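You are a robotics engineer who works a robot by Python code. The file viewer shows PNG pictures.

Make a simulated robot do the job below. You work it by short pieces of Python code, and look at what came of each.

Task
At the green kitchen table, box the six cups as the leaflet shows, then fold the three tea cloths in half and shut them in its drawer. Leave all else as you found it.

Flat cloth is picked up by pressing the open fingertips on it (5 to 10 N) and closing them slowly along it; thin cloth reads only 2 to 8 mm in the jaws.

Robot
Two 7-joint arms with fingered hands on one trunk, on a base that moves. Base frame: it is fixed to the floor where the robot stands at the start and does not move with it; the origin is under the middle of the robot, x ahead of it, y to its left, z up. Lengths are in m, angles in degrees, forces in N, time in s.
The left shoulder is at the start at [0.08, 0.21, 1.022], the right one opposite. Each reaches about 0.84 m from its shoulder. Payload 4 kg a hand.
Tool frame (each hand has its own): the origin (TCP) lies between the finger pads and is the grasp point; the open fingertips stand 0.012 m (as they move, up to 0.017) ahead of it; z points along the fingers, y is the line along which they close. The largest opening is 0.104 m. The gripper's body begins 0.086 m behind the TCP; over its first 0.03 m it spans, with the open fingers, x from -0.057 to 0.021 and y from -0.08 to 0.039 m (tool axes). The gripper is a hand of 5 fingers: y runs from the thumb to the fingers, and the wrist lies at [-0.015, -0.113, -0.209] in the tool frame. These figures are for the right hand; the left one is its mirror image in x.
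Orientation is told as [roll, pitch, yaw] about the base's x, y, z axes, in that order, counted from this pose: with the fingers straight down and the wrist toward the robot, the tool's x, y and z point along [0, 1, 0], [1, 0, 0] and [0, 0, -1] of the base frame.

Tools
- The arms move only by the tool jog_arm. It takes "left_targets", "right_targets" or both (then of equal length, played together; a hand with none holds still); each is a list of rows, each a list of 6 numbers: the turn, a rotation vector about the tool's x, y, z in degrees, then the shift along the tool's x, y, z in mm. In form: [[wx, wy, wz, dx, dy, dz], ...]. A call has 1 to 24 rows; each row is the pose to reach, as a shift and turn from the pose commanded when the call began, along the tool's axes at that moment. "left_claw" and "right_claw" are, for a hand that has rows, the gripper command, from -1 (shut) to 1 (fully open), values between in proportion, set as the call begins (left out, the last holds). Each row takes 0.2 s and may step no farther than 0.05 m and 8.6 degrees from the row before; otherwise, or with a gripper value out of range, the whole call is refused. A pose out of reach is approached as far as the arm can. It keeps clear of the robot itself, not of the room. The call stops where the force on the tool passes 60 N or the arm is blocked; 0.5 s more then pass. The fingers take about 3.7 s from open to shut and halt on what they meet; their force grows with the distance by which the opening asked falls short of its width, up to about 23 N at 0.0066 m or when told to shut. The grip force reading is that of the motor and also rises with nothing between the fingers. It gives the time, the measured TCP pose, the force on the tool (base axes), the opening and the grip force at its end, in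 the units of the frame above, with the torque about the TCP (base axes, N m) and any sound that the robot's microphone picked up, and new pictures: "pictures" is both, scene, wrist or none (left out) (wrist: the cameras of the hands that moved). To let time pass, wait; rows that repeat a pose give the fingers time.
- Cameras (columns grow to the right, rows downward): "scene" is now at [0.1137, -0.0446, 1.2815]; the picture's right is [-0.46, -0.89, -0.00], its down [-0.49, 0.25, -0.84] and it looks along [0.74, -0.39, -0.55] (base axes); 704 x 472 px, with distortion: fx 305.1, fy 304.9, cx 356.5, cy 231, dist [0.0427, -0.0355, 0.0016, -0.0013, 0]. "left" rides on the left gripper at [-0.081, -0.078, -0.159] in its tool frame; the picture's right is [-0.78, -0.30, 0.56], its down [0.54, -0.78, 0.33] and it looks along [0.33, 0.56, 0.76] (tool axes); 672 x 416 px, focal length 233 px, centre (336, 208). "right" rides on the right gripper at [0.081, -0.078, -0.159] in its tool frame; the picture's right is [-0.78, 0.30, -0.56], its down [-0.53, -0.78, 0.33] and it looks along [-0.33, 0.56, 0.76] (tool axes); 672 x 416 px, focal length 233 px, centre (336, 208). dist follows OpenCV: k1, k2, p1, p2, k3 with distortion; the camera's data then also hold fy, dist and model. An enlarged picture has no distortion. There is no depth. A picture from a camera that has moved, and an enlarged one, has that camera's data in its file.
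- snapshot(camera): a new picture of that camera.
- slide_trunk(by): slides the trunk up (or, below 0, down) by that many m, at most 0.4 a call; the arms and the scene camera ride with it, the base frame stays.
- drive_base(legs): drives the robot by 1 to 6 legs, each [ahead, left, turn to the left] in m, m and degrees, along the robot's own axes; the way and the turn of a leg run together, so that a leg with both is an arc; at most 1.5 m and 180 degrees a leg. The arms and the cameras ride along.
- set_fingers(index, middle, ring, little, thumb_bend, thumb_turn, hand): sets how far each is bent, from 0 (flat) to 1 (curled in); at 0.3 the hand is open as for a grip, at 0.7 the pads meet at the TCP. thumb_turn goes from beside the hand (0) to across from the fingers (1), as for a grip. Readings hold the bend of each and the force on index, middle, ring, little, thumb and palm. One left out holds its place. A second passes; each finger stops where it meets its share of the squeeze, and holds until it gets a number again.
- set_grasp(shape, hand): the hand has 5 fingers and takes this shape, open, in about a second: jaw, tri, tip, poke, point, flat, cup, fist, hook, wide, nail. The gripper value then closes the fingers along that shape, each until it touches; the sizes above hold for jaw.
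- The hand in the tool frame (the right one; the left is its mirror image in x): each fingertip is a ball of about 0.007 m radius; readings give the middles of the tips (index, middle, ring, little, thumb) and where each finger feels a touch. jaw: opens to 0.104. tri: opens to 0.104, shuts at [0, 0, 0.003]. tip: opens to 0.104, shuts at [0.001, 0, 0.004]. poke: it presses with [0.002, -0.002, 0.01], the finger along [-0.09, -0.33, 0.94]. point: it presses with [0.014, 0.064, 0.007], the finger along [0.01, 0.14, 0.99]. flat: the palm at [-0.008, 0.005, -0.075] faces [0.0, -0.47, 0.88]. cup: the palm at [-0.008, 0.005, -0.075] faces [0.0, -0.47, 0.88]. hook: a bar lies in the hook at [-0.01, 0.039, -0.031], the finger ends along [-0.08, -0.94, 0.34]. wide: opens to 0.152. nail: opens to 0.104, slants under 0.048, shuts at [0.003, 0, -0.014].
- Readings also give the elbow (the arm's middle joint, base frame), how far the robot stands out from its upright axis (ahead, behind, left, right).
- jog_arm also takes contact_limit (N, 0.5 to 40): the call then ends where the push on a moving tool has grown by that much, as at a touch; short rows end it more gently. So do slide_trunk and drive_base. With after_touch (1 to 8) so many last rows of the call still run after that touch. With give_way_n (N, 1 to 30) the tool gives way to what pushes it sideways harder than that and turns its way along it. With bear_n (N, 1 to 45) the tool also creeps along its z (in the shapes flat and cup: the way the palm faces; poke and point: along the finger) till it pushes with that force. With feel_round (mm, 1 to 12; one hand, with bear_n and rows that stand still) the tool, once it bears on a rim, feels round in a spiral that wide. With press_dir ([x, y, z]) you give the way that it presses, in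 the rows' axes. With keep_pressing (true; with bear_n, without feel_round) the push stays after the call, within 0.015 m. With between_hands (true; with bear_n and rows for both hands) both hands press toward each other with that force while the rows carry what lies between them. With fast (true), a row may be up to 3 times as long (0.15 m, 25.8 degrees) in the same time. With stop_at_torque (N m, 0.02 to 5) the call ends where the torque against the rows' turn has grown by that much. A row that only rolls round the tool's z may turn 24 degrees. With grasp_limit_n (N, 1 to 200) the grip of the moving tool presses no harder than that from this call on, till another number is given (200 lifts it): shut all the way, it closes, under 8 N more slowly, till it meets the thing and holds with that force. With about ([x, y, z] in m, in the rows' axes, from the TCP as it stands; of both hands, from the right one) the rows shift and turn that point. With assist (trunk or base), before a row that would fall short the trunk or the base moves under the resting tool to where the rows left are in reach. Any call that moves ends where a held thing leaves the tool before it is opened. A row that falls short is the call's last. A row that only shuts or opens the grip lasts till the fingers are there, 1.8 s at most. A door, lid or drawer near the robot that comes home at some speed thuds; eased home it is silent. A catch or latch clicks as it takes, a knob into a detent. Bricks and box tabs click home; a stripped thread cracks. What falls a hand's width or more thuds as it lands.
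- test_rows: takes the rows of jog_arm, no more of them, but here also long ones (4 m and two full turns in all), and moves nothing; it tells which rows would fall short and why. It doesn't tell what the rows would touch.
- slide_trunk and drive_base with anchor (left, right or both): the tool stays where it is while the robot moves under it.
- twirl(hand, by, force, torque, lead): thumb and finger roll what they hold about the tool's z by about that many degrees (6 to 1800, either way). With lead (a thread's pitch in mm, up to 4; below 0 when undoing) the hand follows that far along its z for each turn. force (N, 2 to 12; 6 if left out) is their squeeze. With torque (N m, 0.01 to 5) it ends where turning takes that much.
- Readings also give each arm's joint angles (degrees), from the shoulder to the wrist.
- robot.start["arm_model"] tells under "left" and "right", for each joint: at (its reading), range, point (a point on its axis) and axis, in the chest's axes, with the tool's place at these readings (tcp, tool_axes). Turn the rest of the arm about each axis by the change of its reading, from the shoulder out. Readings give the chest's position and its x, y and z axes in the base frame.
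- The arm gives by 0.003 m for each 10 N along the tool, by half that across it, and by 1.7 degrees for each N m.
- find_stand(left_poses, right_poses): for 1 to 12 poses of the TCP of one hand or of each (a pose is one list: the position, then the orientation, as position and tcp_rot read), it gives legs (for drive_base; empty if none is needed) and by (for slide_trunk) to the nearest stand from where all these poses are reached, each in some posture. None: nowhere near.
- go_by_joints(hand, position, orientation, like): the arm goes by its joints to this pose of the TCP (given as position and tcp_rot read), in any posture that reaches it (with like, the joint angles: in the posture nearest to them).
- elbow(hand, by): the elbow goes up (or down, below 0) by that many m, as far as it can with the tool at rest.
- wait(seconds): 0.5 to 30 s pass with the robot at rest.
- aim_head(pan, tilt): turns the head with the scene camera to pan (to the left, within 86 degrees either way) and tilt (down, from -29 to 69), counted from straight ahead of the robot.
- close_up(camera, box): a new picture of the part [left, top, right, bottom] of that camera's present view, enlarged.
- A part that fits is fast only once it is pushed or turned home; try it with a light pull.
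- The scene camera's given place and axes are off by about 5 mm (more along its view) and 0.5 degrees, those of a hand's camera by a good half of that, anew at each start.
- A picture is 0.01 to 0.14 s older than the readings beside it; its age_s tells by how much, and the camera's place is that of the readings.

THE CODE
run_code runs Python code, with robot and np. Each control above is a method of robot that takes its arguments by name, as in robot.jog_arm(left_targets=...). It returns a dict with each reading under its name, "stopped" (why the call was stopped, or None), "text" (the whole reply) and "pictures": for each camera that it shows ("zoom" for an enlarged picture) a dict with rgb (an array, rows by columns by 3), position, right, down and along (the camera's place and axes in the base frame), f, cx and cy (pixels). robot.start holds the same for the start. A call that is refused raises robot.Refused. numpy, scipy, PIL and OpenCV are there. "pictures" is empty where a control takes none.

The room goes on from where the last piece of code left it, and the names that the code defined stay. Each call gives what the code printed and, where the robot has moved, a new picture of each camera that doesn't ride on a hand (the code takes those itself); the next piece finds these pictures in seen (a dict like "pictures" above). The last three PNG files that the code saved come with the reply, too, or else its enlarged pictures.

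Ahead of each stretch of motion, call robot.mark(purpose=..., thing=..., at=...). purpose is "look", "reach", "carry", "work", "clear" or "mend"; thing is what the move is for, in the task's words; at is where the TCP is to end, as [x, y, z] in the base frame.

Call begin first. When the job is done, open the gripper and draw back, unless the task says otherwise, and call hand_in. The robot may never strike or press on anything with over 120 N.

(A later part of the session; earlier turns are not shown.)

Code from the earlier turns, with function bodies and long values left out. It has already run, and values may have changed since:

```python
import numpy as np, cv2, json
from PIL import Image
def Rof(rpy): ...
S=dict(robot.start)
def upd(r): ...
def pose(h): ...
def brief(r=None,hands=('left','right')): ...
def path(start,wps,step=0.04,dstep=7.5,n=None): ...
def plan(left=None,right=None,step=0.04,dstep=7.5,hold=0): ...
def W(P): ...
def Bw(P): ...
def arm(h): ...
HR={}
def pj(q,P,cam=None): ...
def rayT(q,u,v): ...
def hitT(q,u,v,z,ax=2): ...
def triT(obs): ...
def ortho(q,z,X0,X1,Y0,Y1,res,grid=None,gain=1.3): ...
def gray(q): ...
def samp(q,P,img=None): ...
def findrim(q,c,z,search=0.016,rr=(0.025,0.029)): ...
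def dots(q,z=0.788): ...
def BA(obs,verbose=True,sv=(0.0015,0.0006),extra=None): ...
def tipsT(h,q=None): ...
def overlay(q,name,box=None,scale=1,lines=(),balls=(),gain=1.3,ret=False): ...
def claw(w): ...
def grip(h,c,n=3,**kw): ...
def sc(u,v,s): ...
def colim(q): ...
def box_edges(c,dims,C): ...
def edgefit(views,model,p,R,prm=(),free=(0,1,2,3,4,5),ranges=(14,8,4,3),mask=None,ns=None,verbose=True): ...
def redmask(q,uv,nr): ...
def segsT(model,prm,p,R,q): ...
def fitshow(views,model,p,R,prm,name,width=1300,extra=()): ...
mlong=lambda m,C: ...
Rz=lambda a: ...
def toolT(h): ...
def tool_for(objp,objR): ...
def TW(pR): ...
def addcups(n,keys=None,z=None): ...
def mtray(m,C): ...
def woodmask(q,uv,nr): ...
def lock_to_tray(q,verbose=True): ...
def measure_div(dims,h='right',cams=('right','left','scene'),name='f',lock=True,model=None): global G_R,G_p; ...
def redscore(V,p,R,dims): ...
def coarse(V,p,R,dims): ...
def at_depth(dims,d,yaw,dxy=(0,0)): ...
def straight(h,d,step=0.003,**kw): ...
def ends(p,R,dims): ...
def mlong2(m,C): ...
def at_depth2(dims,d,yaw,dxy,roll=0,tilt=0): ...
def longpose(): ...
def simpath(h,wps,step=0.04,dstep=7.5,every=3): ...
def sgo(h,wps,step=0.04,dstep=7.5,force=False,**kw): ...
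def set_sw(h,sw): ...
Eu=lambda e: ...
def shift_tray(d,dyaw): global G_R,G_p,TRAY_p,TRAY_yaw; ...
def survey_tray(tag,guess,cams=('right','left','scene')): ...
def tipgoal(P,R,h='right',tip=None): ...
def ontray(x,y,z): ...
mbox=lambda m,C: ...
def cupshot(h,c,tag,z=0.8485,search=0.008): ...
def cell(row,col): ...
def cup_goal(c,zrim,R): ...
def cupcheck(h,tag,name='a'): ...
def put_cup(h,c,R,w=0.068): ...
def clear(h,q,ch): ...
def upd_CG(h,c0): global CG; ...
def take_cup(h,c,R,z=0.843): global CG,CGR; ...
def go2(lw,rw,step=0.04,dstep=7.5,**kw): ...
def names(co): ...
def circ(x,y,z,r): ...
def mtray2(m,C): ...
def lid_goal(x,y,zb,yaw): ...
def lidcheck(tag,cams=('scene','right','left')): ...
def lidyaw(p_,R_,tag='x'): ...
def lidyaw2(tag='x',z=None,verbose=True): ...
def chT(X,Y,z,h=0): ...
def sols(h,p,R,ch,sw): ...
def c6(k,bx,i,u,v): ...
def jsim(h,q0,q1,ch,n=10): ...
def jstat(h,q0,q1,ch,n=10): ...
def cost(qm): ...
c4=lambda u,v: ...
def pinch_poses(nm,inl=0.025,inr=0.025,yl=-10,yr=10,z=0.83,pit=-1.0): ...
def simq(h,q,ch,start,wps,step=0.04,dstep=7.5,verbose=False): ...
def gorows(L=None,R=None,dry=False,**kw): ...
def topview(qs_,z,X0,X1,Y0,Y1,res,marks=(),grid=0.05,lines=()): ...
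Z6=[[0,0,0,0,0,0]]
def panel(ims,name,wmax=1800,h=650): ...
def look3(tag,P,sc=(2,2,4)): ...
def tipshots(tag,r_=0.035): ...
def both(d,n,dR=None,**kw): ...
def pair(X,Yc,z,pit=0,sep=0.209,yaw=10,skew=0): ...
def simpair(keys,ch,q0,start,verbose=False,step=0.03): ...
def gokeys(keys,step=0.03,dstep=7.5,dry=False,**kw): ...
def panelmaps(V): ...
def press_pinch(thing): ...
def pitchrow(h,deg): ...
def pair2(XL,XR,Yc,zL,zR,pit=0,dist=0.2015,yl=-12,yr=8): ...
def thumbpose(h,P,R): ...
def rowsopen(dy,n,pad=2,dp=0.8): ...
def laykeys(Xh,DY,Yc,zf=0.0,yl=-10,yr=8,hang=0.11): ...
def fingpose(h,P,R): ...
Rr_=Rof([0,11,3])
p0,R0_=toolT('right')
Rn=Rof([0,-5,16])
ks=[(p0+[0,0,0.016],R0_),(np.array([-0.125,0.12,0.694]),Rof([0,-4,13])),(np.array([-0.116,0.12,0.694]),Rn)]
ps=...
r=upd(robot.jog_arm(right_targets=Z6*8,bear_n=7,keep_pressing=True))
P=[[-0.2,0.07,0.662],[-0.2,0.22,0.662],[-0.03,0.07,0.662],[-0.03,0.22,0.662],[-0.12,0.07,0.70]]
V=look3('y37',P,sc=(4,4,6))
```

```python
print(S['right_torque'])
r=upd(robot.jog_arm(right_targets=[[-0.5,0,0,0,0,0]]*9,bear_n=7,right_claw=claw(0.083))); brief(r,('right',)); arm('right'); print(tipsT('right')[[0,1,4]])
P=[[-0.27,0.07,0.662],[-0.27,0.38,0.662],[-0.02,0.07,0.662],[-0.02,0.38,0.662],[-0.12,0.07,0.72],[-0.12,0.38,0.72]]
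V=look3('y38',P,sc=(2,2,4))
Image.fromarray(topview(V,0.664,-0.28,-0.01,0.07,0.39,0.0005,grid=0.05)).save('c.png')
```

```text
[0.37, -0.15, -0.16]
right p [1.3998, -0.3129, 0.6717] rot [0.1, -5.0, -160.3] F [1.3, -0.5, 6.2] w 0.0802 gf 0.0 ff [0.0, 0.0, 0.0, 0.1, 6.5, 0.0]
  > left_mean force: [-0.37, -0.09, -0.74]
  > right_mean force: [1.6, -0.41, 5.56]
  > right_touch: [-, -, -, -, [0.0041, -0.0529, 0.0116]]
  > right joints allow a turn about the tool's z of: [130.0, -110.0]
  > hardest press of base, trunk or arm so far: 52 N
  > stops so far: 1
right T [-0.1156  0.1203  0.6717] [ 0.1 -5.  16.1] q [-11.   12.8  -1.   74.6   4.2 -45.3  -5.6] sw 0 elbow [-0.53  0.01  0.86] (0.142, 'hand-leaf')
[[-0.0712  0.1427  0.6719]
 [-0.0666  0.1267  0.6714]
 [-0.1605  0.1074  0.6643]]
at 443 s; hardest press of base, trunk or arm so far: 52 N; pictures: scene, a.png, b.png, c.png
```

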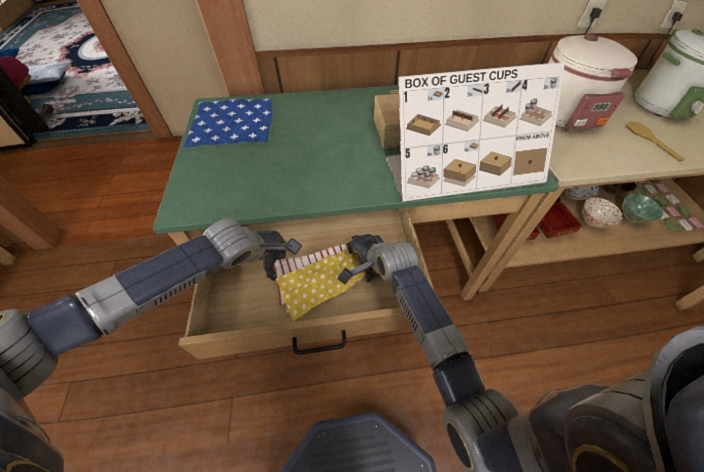

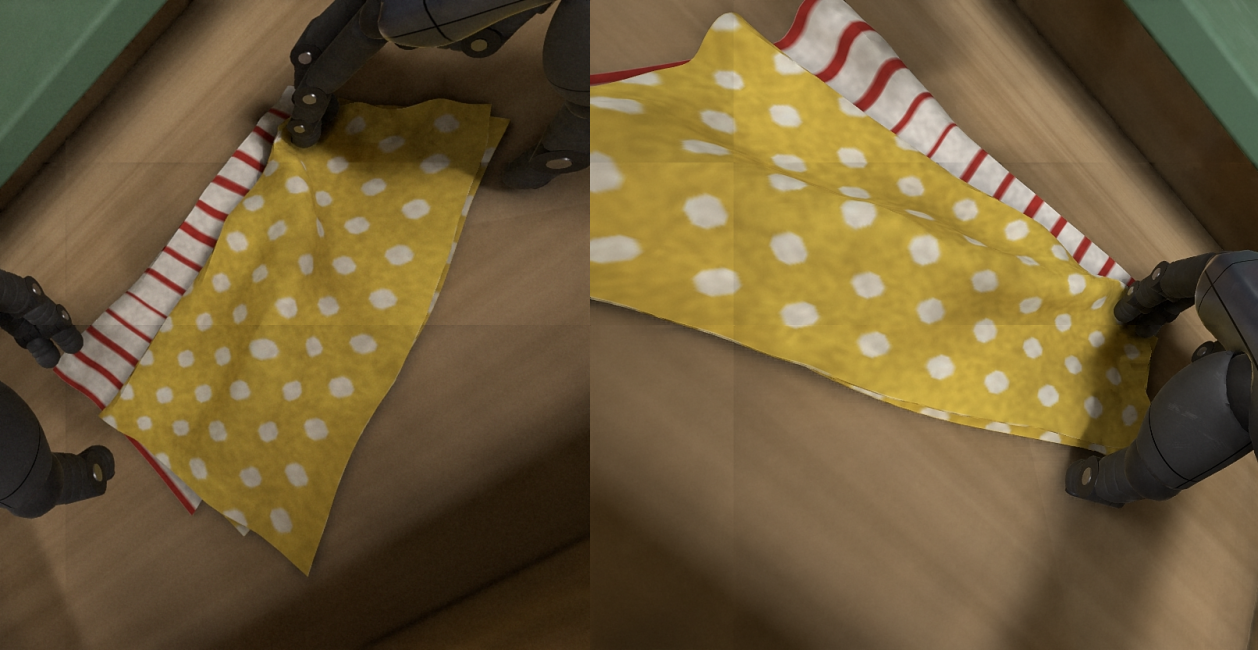

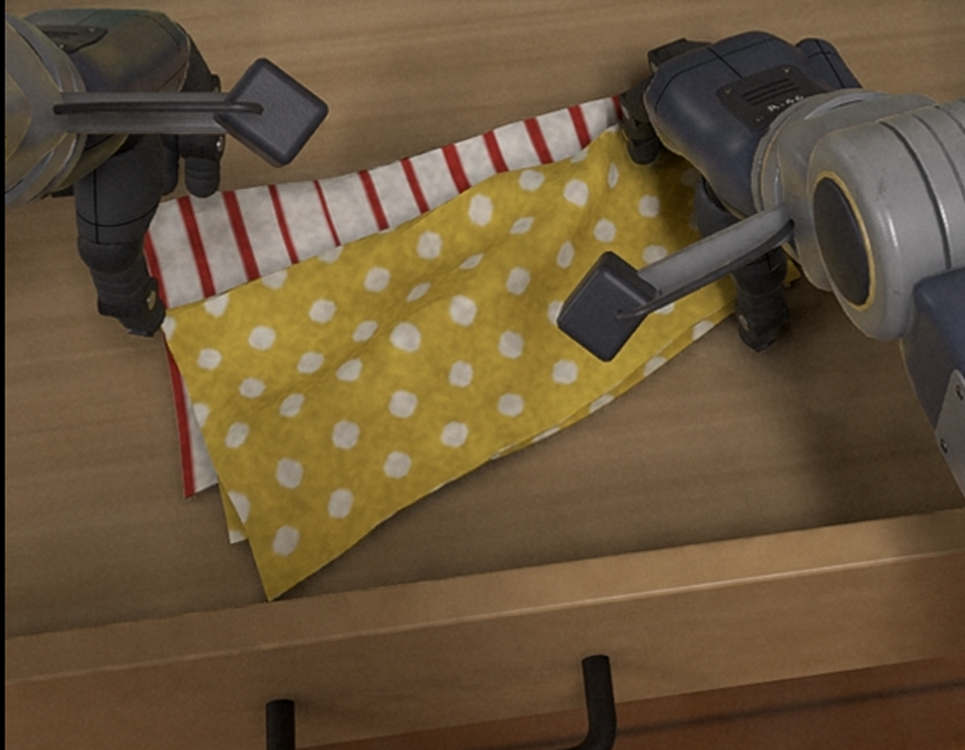

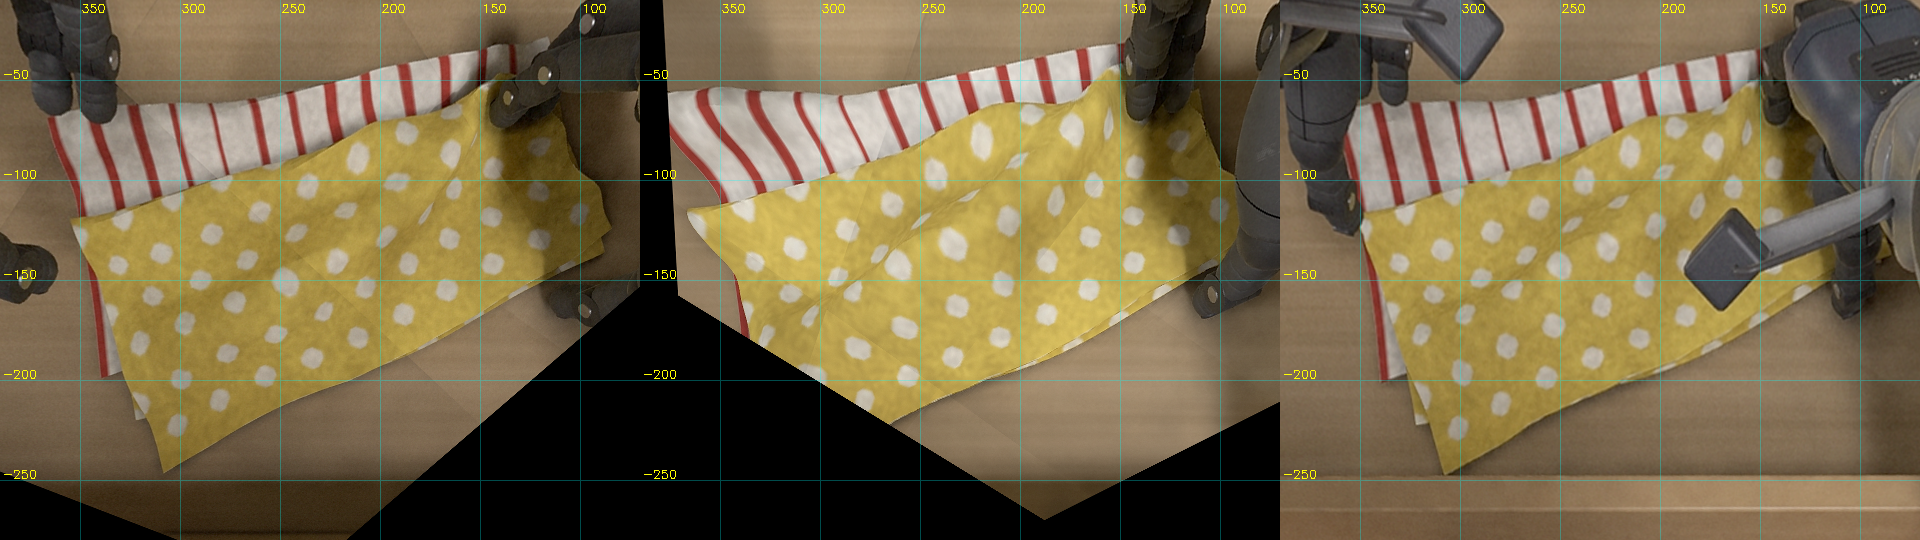

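```python
robot.mark(purpose="mend",thing="yellow tea cloth",at=list(W([-0.11,0.117,0.71])))
p0,R0_=toolT('right')
r=gorows(None,[TW((p0+[0,0,0.012],R0_)),TW((p0+[0.002,-0.002,0.027],R0_)),TW((p0+[0.005,-0.004,0.038],R0_))])
P=[[-0.16,0.07,0.657],[-0.16,0.2,0.657],[-0.02,0.07,0.657],[-0.02,0.2,0.657],[-0.05,0.07,0.69]]
V=look3('y39',P,sc=(6,6,6))
Image.fromarray(np.vstack([topview(V,z,-0.15,-0.01,0.07,0.22,0.00025,grid=0.02) for z in(0.662,0.674)])).save('c.png')
```

```text
every row is in reach
right p [1.395, -0.3089, 0.7065] rot [0.1, -5.5, -160.3] F [-0.2, -0.6, -0.4] w 0.0814 gf 0.0 ff [0.1, 0.1, 0.0, 0.0, 0.1, 0.0]
  > right joints allow a turn about the tool's z of: [140.0, -120.0]
  > hardest press of base, trunk or arm so far: 52 N
  > stops so far: 1
right T [-0.111   0.116   0.7065] [ 0.1 -5.5 16.1] q [-10.4  13.5  -0.8  80.2   4.5 -51.3  -6.1] sw 0 elbow [-0.53  0.    0.87] (0.136, 'hand-leaf')
at 444 s; hardest press of base, trunk or arm so far: 52 N; pictures: scene, a.png, b.png, c.png
```

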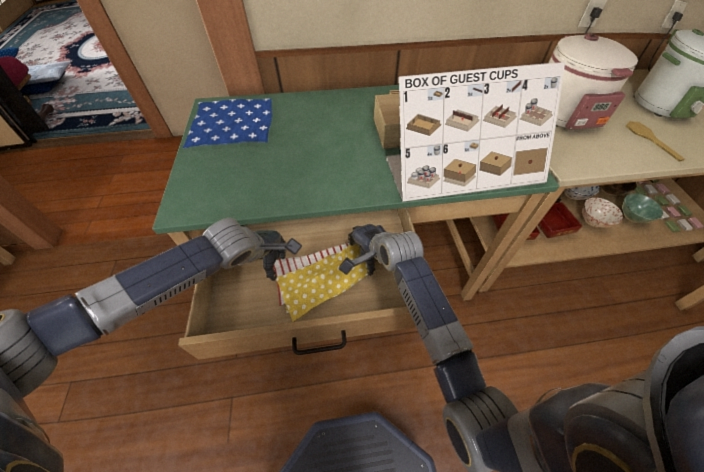

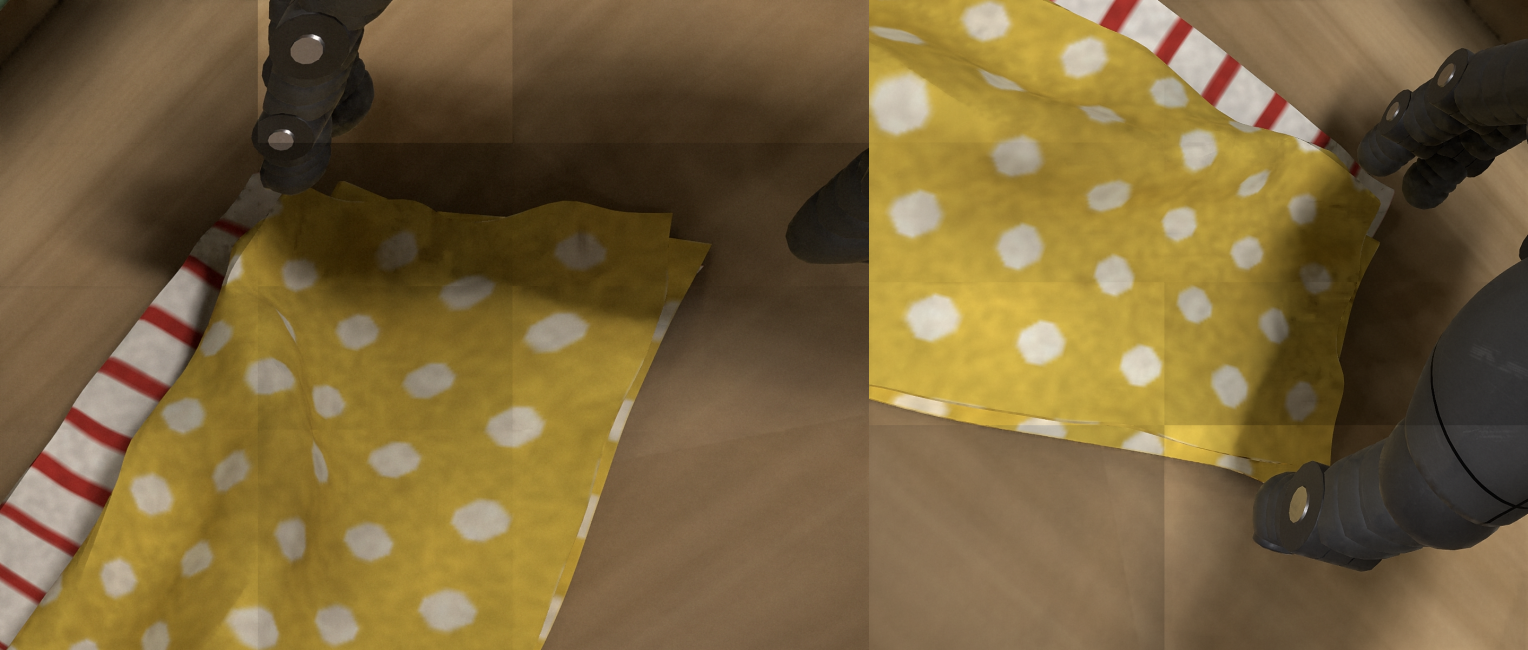

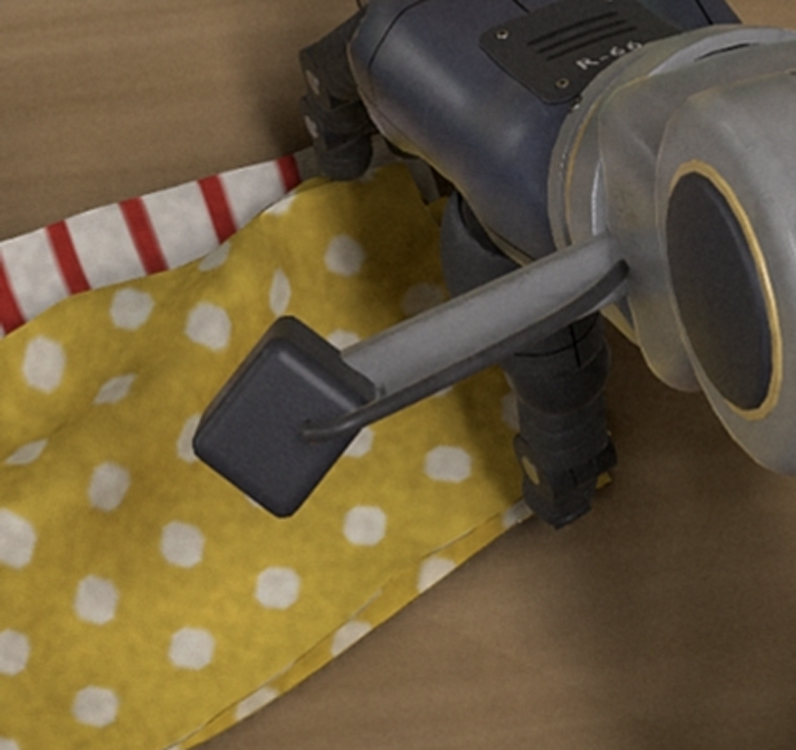

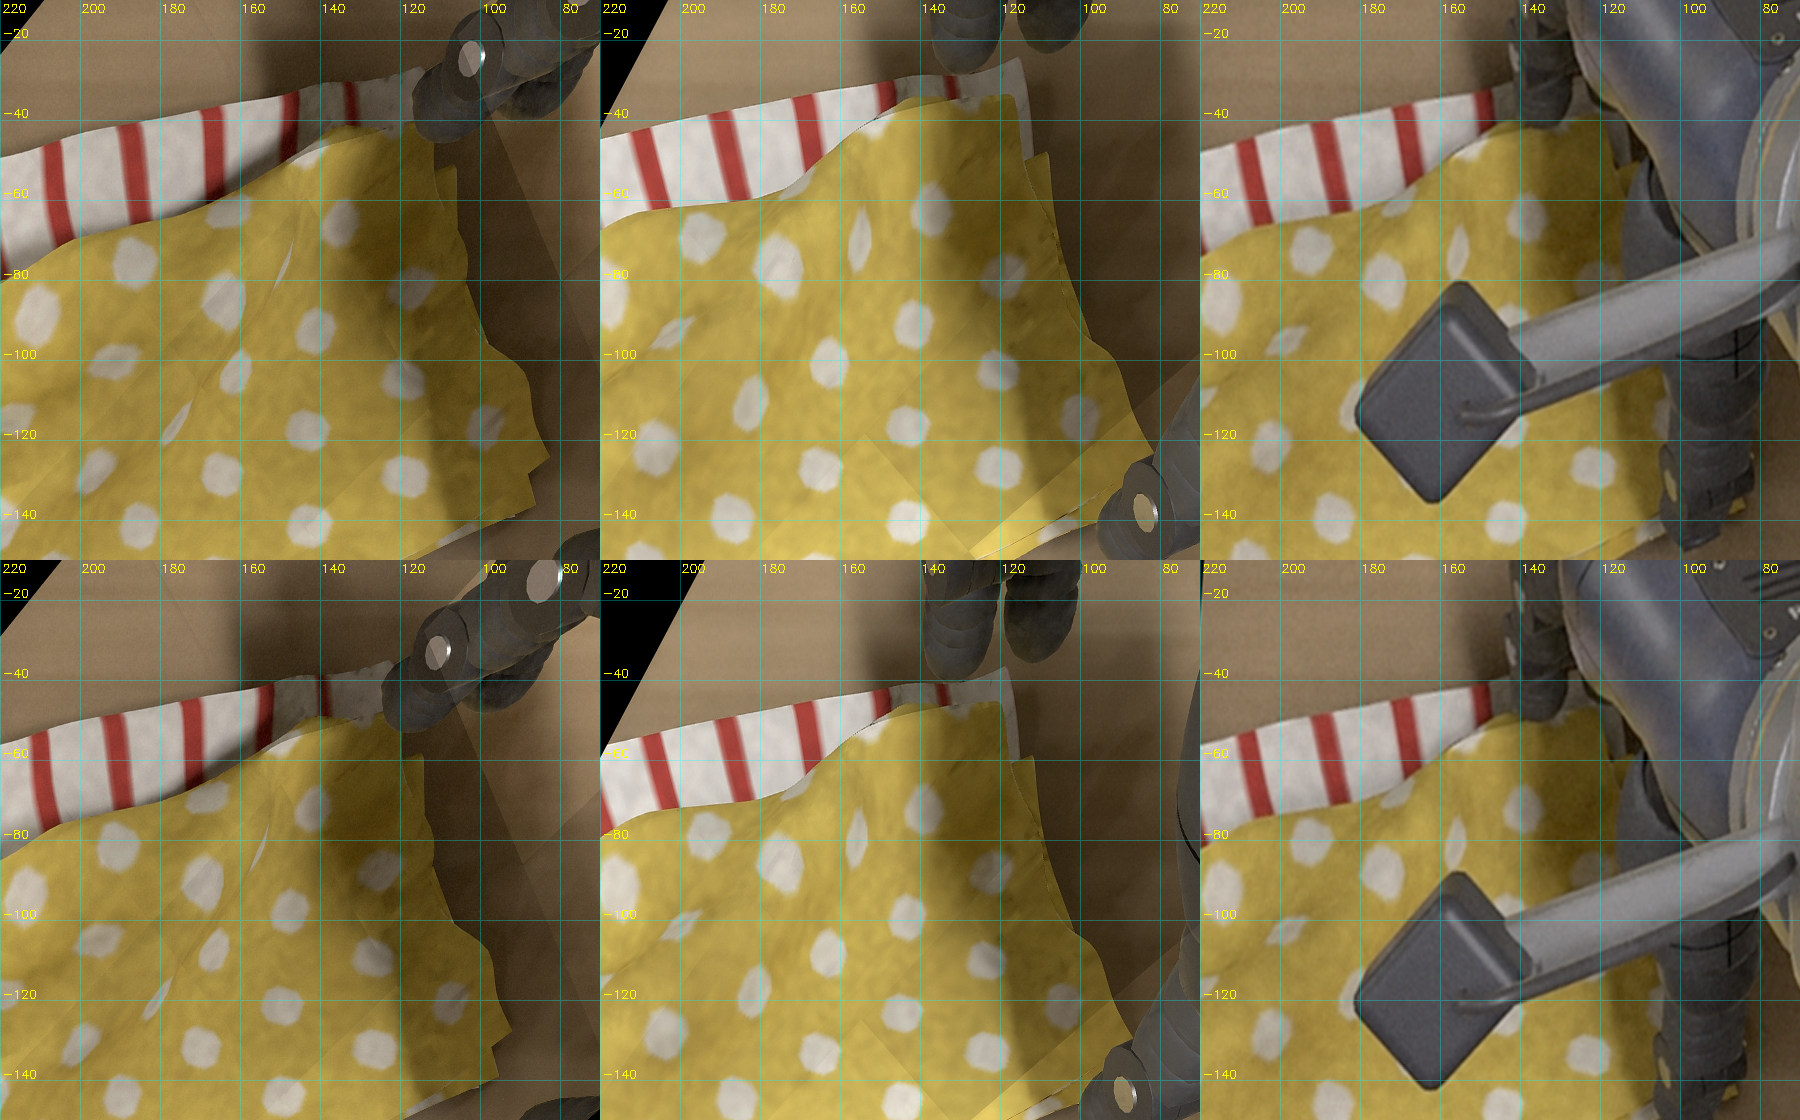

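```python
P=[[-0.27,0.07,0.657],[-0.27,0.38,0.657],[-0.02,0.07,0.657],[-0.02,0.38,0.657]]
V=look3('y39b',P,sc=(3,3,5))
Image.fromarray(np.vstack([topview(V,0.660,-0.28,-0.01,0.07,0.39,0.0005,grid=0.05),topview([HR['sceneR'],HR['lefty34'],HR['sceney35']],0.660,-0.28,-0.01,0.07,0.39,0.0005,grid=0.05)])).save('c.png')
```

```text
at 444 s; hardest press of base, trunk or arm so far: 52 N; pictures: a.png, b.png, c.png
```

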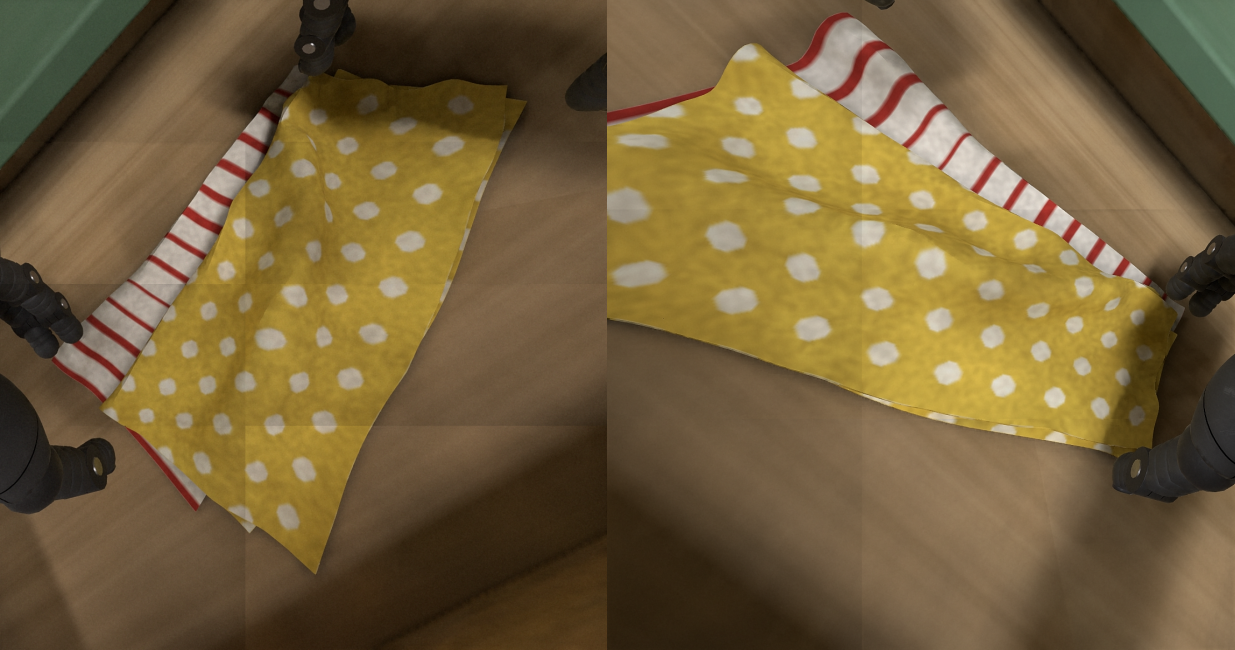

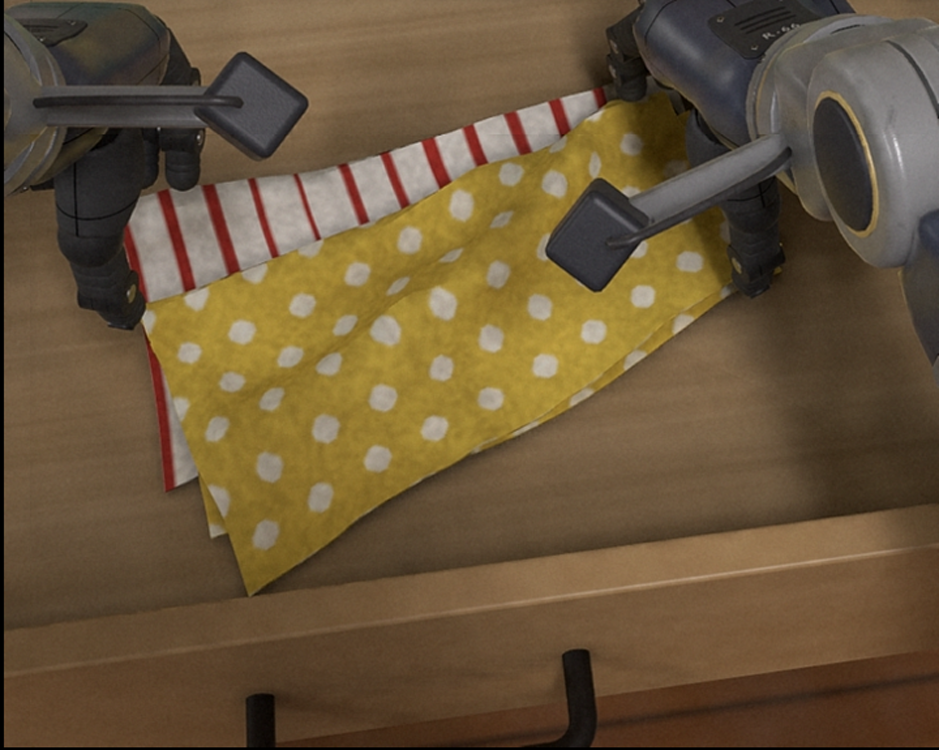

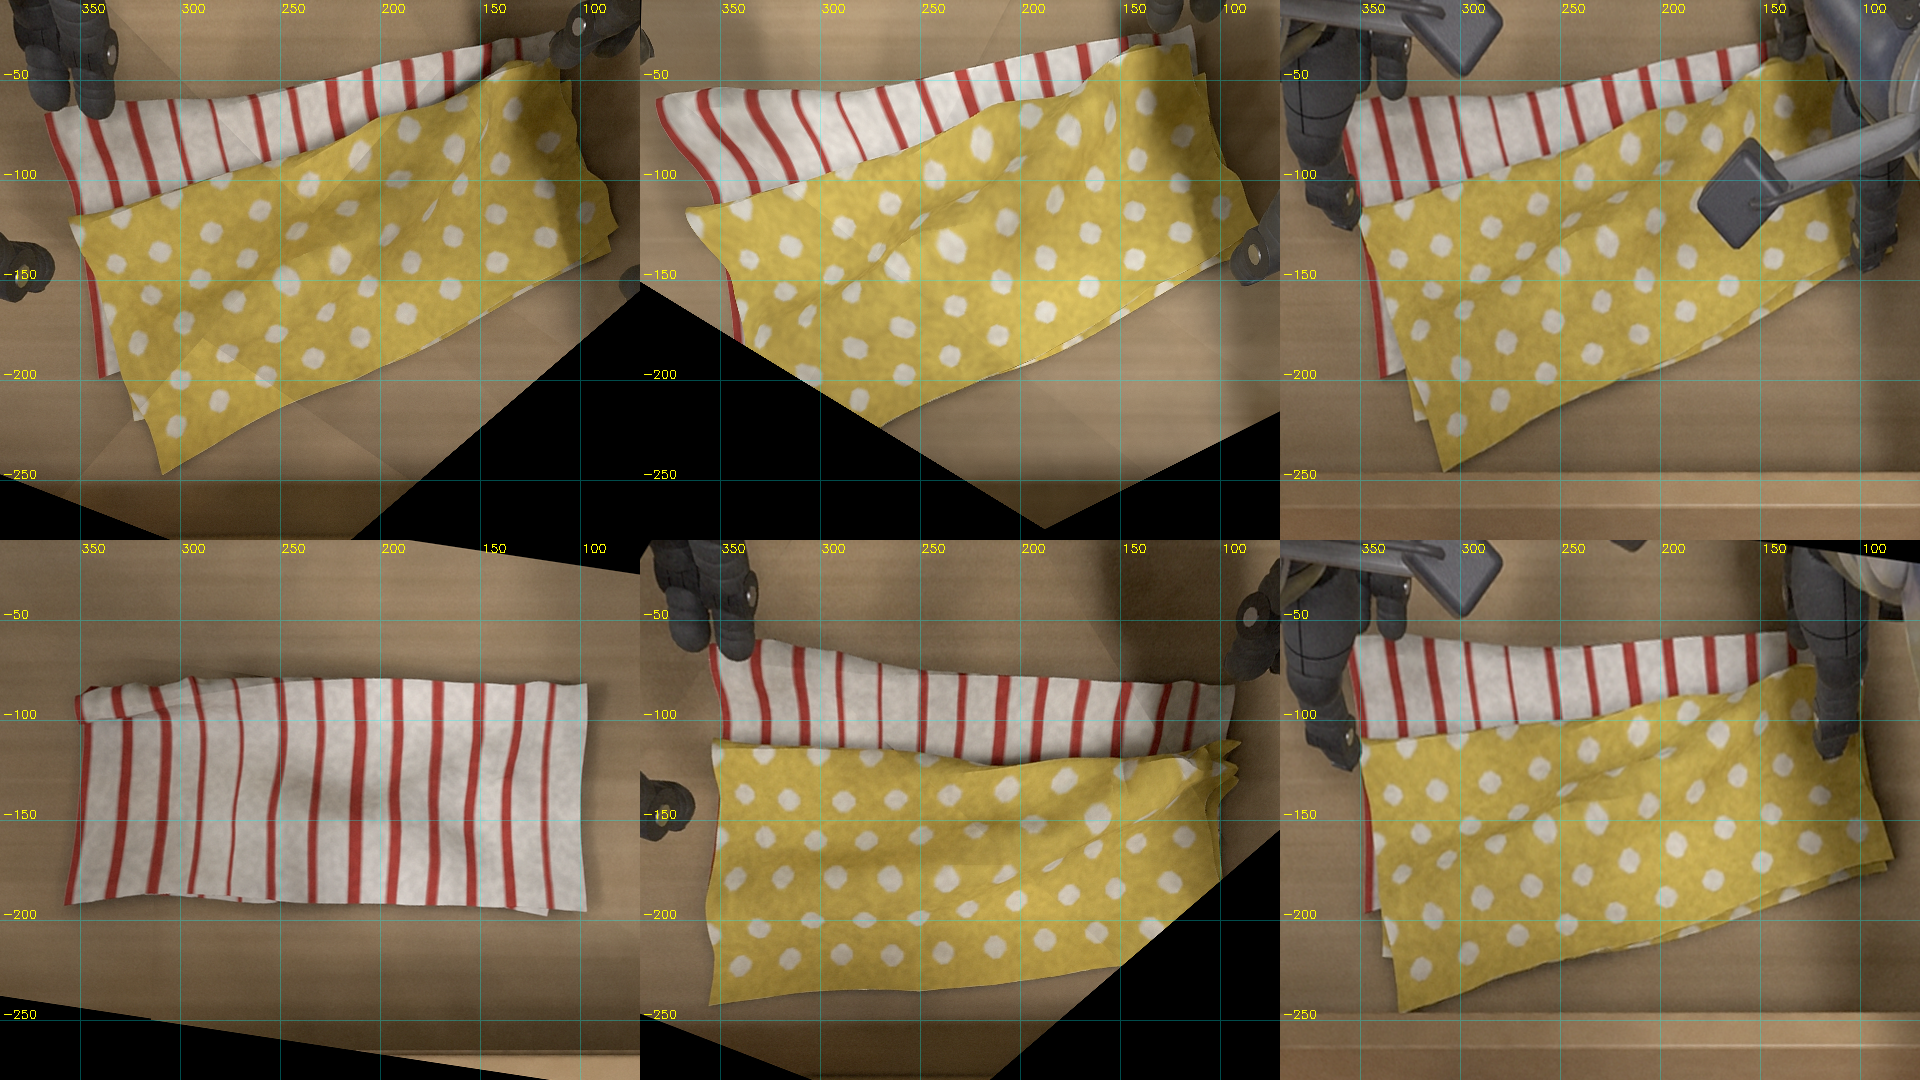

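```python
robot.mark(purpose="mend",thing="yellow tea cloth",at=list(W([-0.178,0.188,0.672])))
tf=np.array([0,0.0125,0.0045])
def fp(P,R): return (np.array(P)-R@tf,R)
pL,RL_=toolT('left')
keys=[((pL+[0,0.03,0.06],Rof([0,0,-10])),fp([-0.115,0.135,0.715],Rof([0,2,18]))),
      ((np.array([-0.10,0.45,0.86]),Rof([0,-10,-10])),fp([-0.16,0.175,0.71],Rof([0,9,22]))),
      ((np.array([-0.08,0.47,0.88]),Rof([0,-12,-10])),fp([-0.172,0.19,0.70],Rof([0,11,22])))]
pl=plan([TW(k[0]) for k in keys],[TW(k[1]) for k in keys],0.016,5)
print(len(pl['left']))
for i,h in enumerate(('left','right')): print(h,simpath(h,[TW(k[i]) for k in keys]+([TW(fp([-0.172,0.19,0.666],Rof([0,11,22]))),TW(fp([-0.217,0.225,0.666],Rof([0,11,0])))] if i else []),0.02,5,0))
```

```text
14
left {'clear': (0.357, 'cam-leaf'), 'err': 0.0, 'margin': 43, 'j6': 41, 'jump': 4, 'sw': 83, 'n': 11, 'ok': True}
right {'clear': (0.143, 'hand-leaf'), 'err': 0.0, 'margin': 42, 'j6': 59, 'jump': 8, 'sw': 3, 'n': 12, 'ok': True}
at 444 s; hardest press of base, trunk or arm so far: 52 N; pictures: none, as the robot has not moved
```

```python
Rn=Rof([0,11,22])
L=list(pl['left'])+[pl['left'][-1]]*2; R_=list(pl['right'])+[TW(fp([-0.172,0.19,0.683],Rn)),TW(fp([-0.172,0.19,0.671],Rn))]
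r=gorows(L,R_,right_claw=claw(0.013))
if r['stopped'] is None:
    r=upd(robot.jog_arm(right_targets=Z6*7,bear_n=6,keep_pressing=True)); brief(r,('right',)); arm('right'); print(tipsT('right')[[0,1,4]])
P=[[-0.27,0.07,0.657],[-0.27,0.38,0.657],[-0.02,0.07,0.657],[-0.02,0.38,0.657]]
V=look3('y40',P,sc=(3,3,5))
Image.fromarray(topview(V,0.660,-0.28,-0.01,0.07,0.39,0.0005,grid=0.05,marks=list(tipsT('right')[[0,1,4]]))).save('c.png')
```

```text
every row is in reach
left p [1.3861, -0.6643, 0.8802] rot [-0.1, -12.1, 173.7] F [-0.2, -0.3, 0.4] w 0.0499 gf 0.0 ff [0.0, 0.0, 0.0, 0.1, 0.0, 0.1]
right p [1.4711, -0.374, 0.6771] rot [-0.1, 10.9, -154.5] F [-0.2, 0.2, 0.5] w 0.0125 gf 0.0 ff [0.1, 0.1, 0.0, 0.0, 0.1, 0.0]
  > left joints allow a turn about the tool's z of: [10.0, -160.0]
  > right joints allow a turn about the tool's z of: [110.0, -100.0]
  > hardest press of base, trunk or arm so far: 52 N
  > stops so far: 1
left T [-0.0801  0.4702  0.8802] [ -0.1 -12.1  -9.9] q [ 64.7  74.6 -97.1  95.6  47.5 -40.7  35.7] sw 83 elbow [-0.48  0.69  1.08] (0.493, 'cam-leaf')
right T [-0.1829  0.1857  0.6771] [-0.1 10.9 21.9] q [-19.1  16.5  -6.2  76.7   0.  -66.9   3.7] sw 2 elbow [-0.52  0.02  0.87] (0.219, 'hand-leaf')
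right p [1.4713, -0.3746, 0.6721] rot [-0.1, 10.5, -154.5] F [-0.1, -0.6, 6.4] w 0.012 gf 0.1 ff [0.0, 0.0, 0.0, 0.0, 0.0, 0.1]
  > left_mean force: [-0.21, -0.33, 0.37]
  > right_mean force: [-0.49, -0.48, 3.41]
  > right_still pressing with: 6
  > right joints allow a turn about the tool's z of: [110.0, -100.0]
  > hardest press of base, trunk or arm so far: 52 N
  > stops so far: 1
right T [-0.1831  0.1863  0.6721] [-0.1 10.5 21.9] q [-19.1  16.1  -6.2  76.    0.  -65.5   3.8] sw 2 elbow [-0.52  0.02  0.87] (0.22, 'hand-leaf')
[[-0.1754  0.1975  0.6659]
 [-0.1686  0.1822  0.6661]
 [-0.1979  0.1807  0.6717]]
at 449 s; hardest press of base, trunk or arm so far: 52 N; pictures: scene, a.png, b.png, c.png
```

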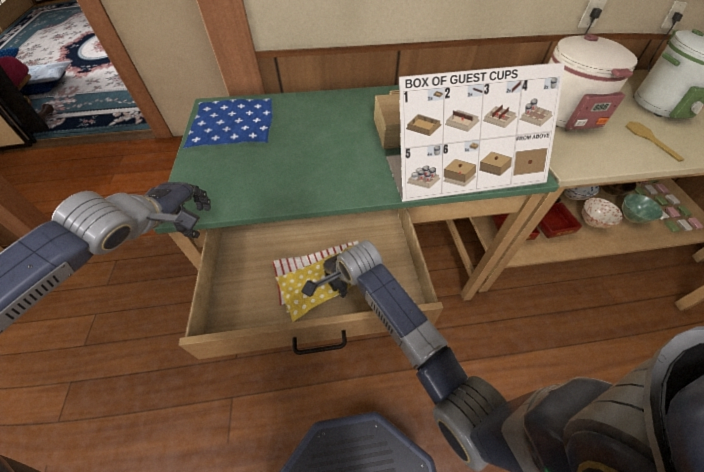

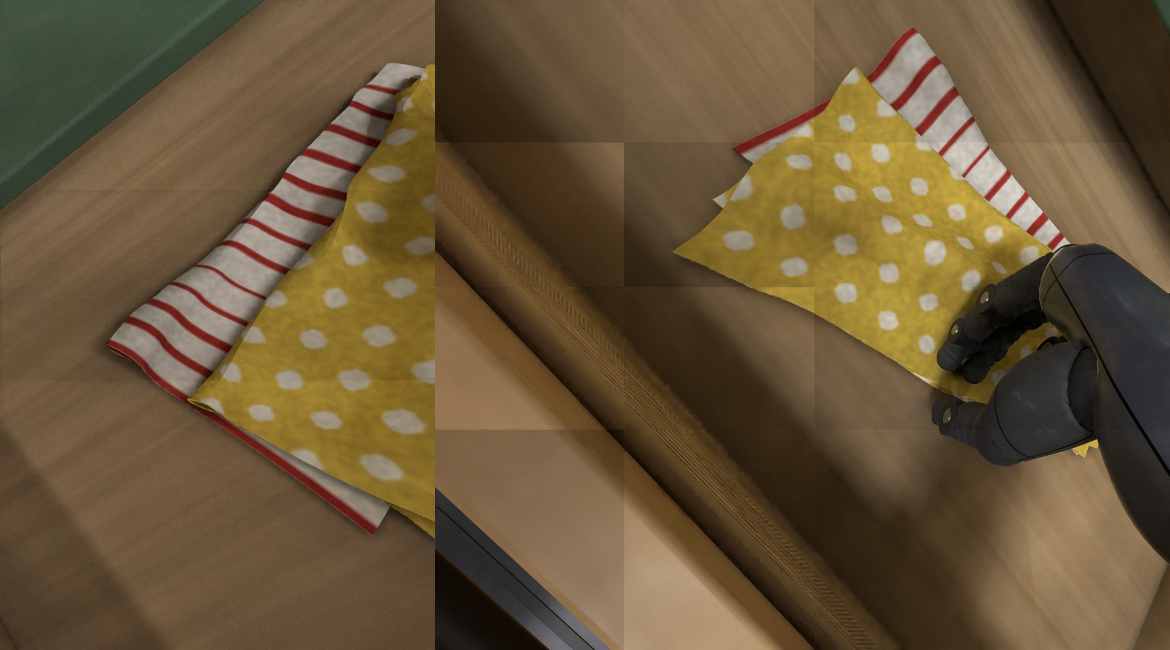

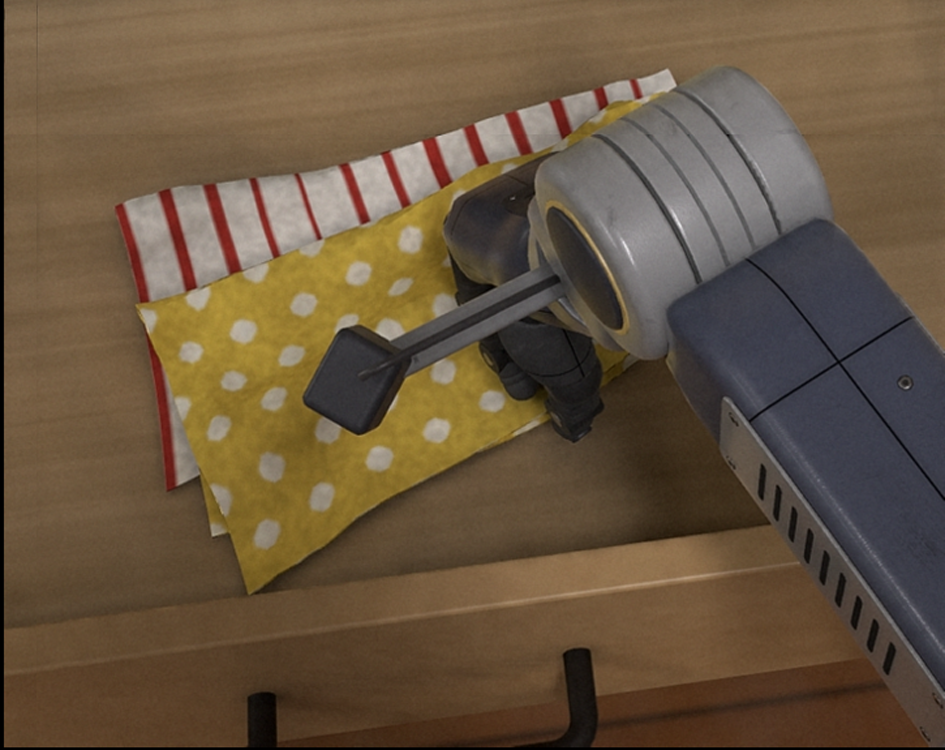

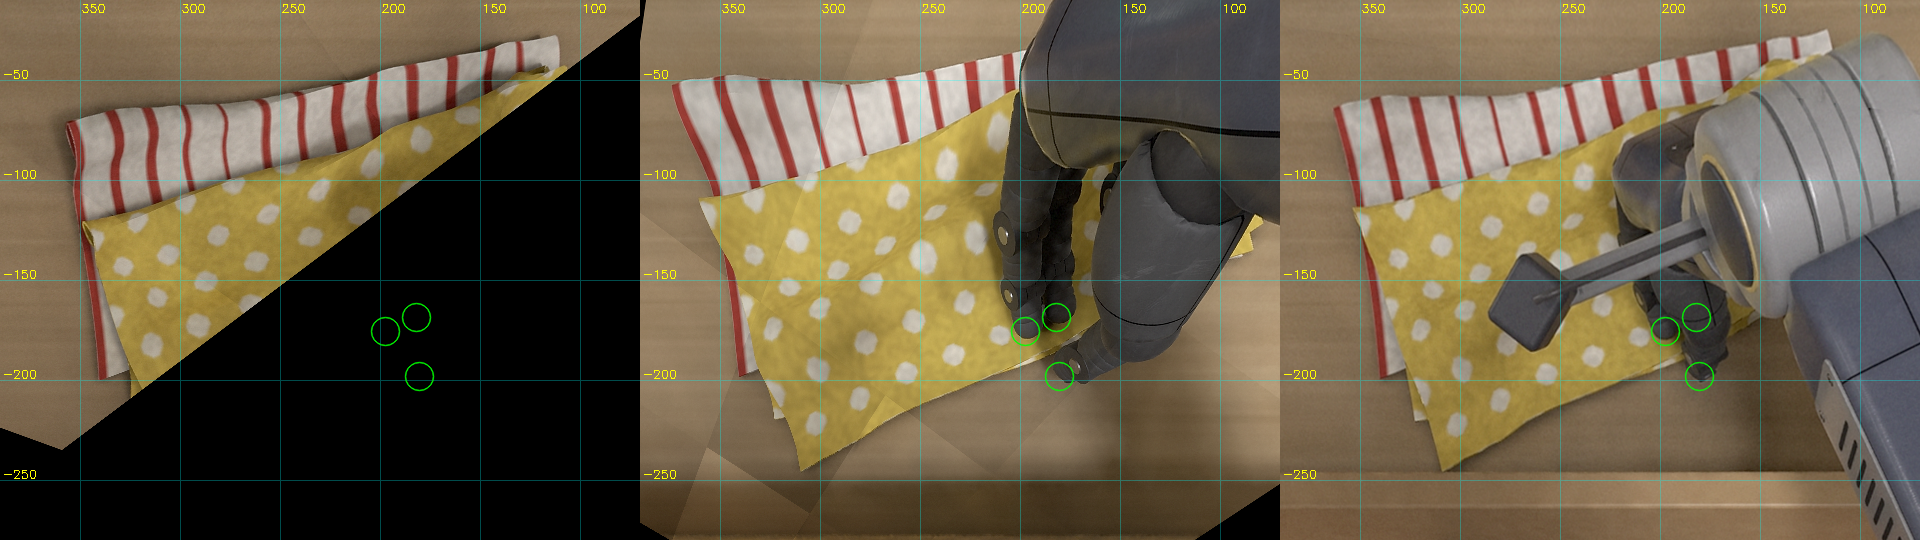

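```python
robot.mark(purpose="mend",thing="yellow tea cloth",at=list(W([-0.228,0.222,0.672])))
def dragk(f): return TW(fp([-0.172-0.045*f,0.19+0.032*f,0.666],Rof([0,10.6,22-21*f])))
r=gorows(None,[dragk(f) for f in(0.08,0.2,0.33,0.45)],bear_n=5,keep_pressing=True)
V=look3('y41',P,sc=(3,3,5))
Image.fromarray(topview(V,0.660,-0.28,-0.01,0.07,0.39,0.0005,grid=0.05,marks=list(tipsT('right')[[0,1,4]]))).save('c.png')
```

```text
every row is in reach
right p [1.4922, -0.3884, 0.6729] rot [0.1, 10.6, -163.8] F [-0.9, 0.5, 5.4] w 0.0127 gf 0.0 ff [0.0, 0.1, 0.1, 0.0, 0.1, 0.0]
  > right_still pressing with: 5
  > right joints allow a turn about the tool's z of: [110.0, -120.0]
  > hardest press of base, trunk or arm so far: 52 N
  > stops so far: 1
right T [-0.2031  0.2014  0.6729] [ 0.1 10.6 12.6] q [-23.6  14.   -7.3  78.8  -6.8 -67.5  19.9] sw 2 elbow [-0.53  0.02  0.87] (0.247, 'hand-leaf')
at 450 s; hardest press of base, trunk or arm so far: 52 N; pictures: scene, a.png, b.png, c.png
```

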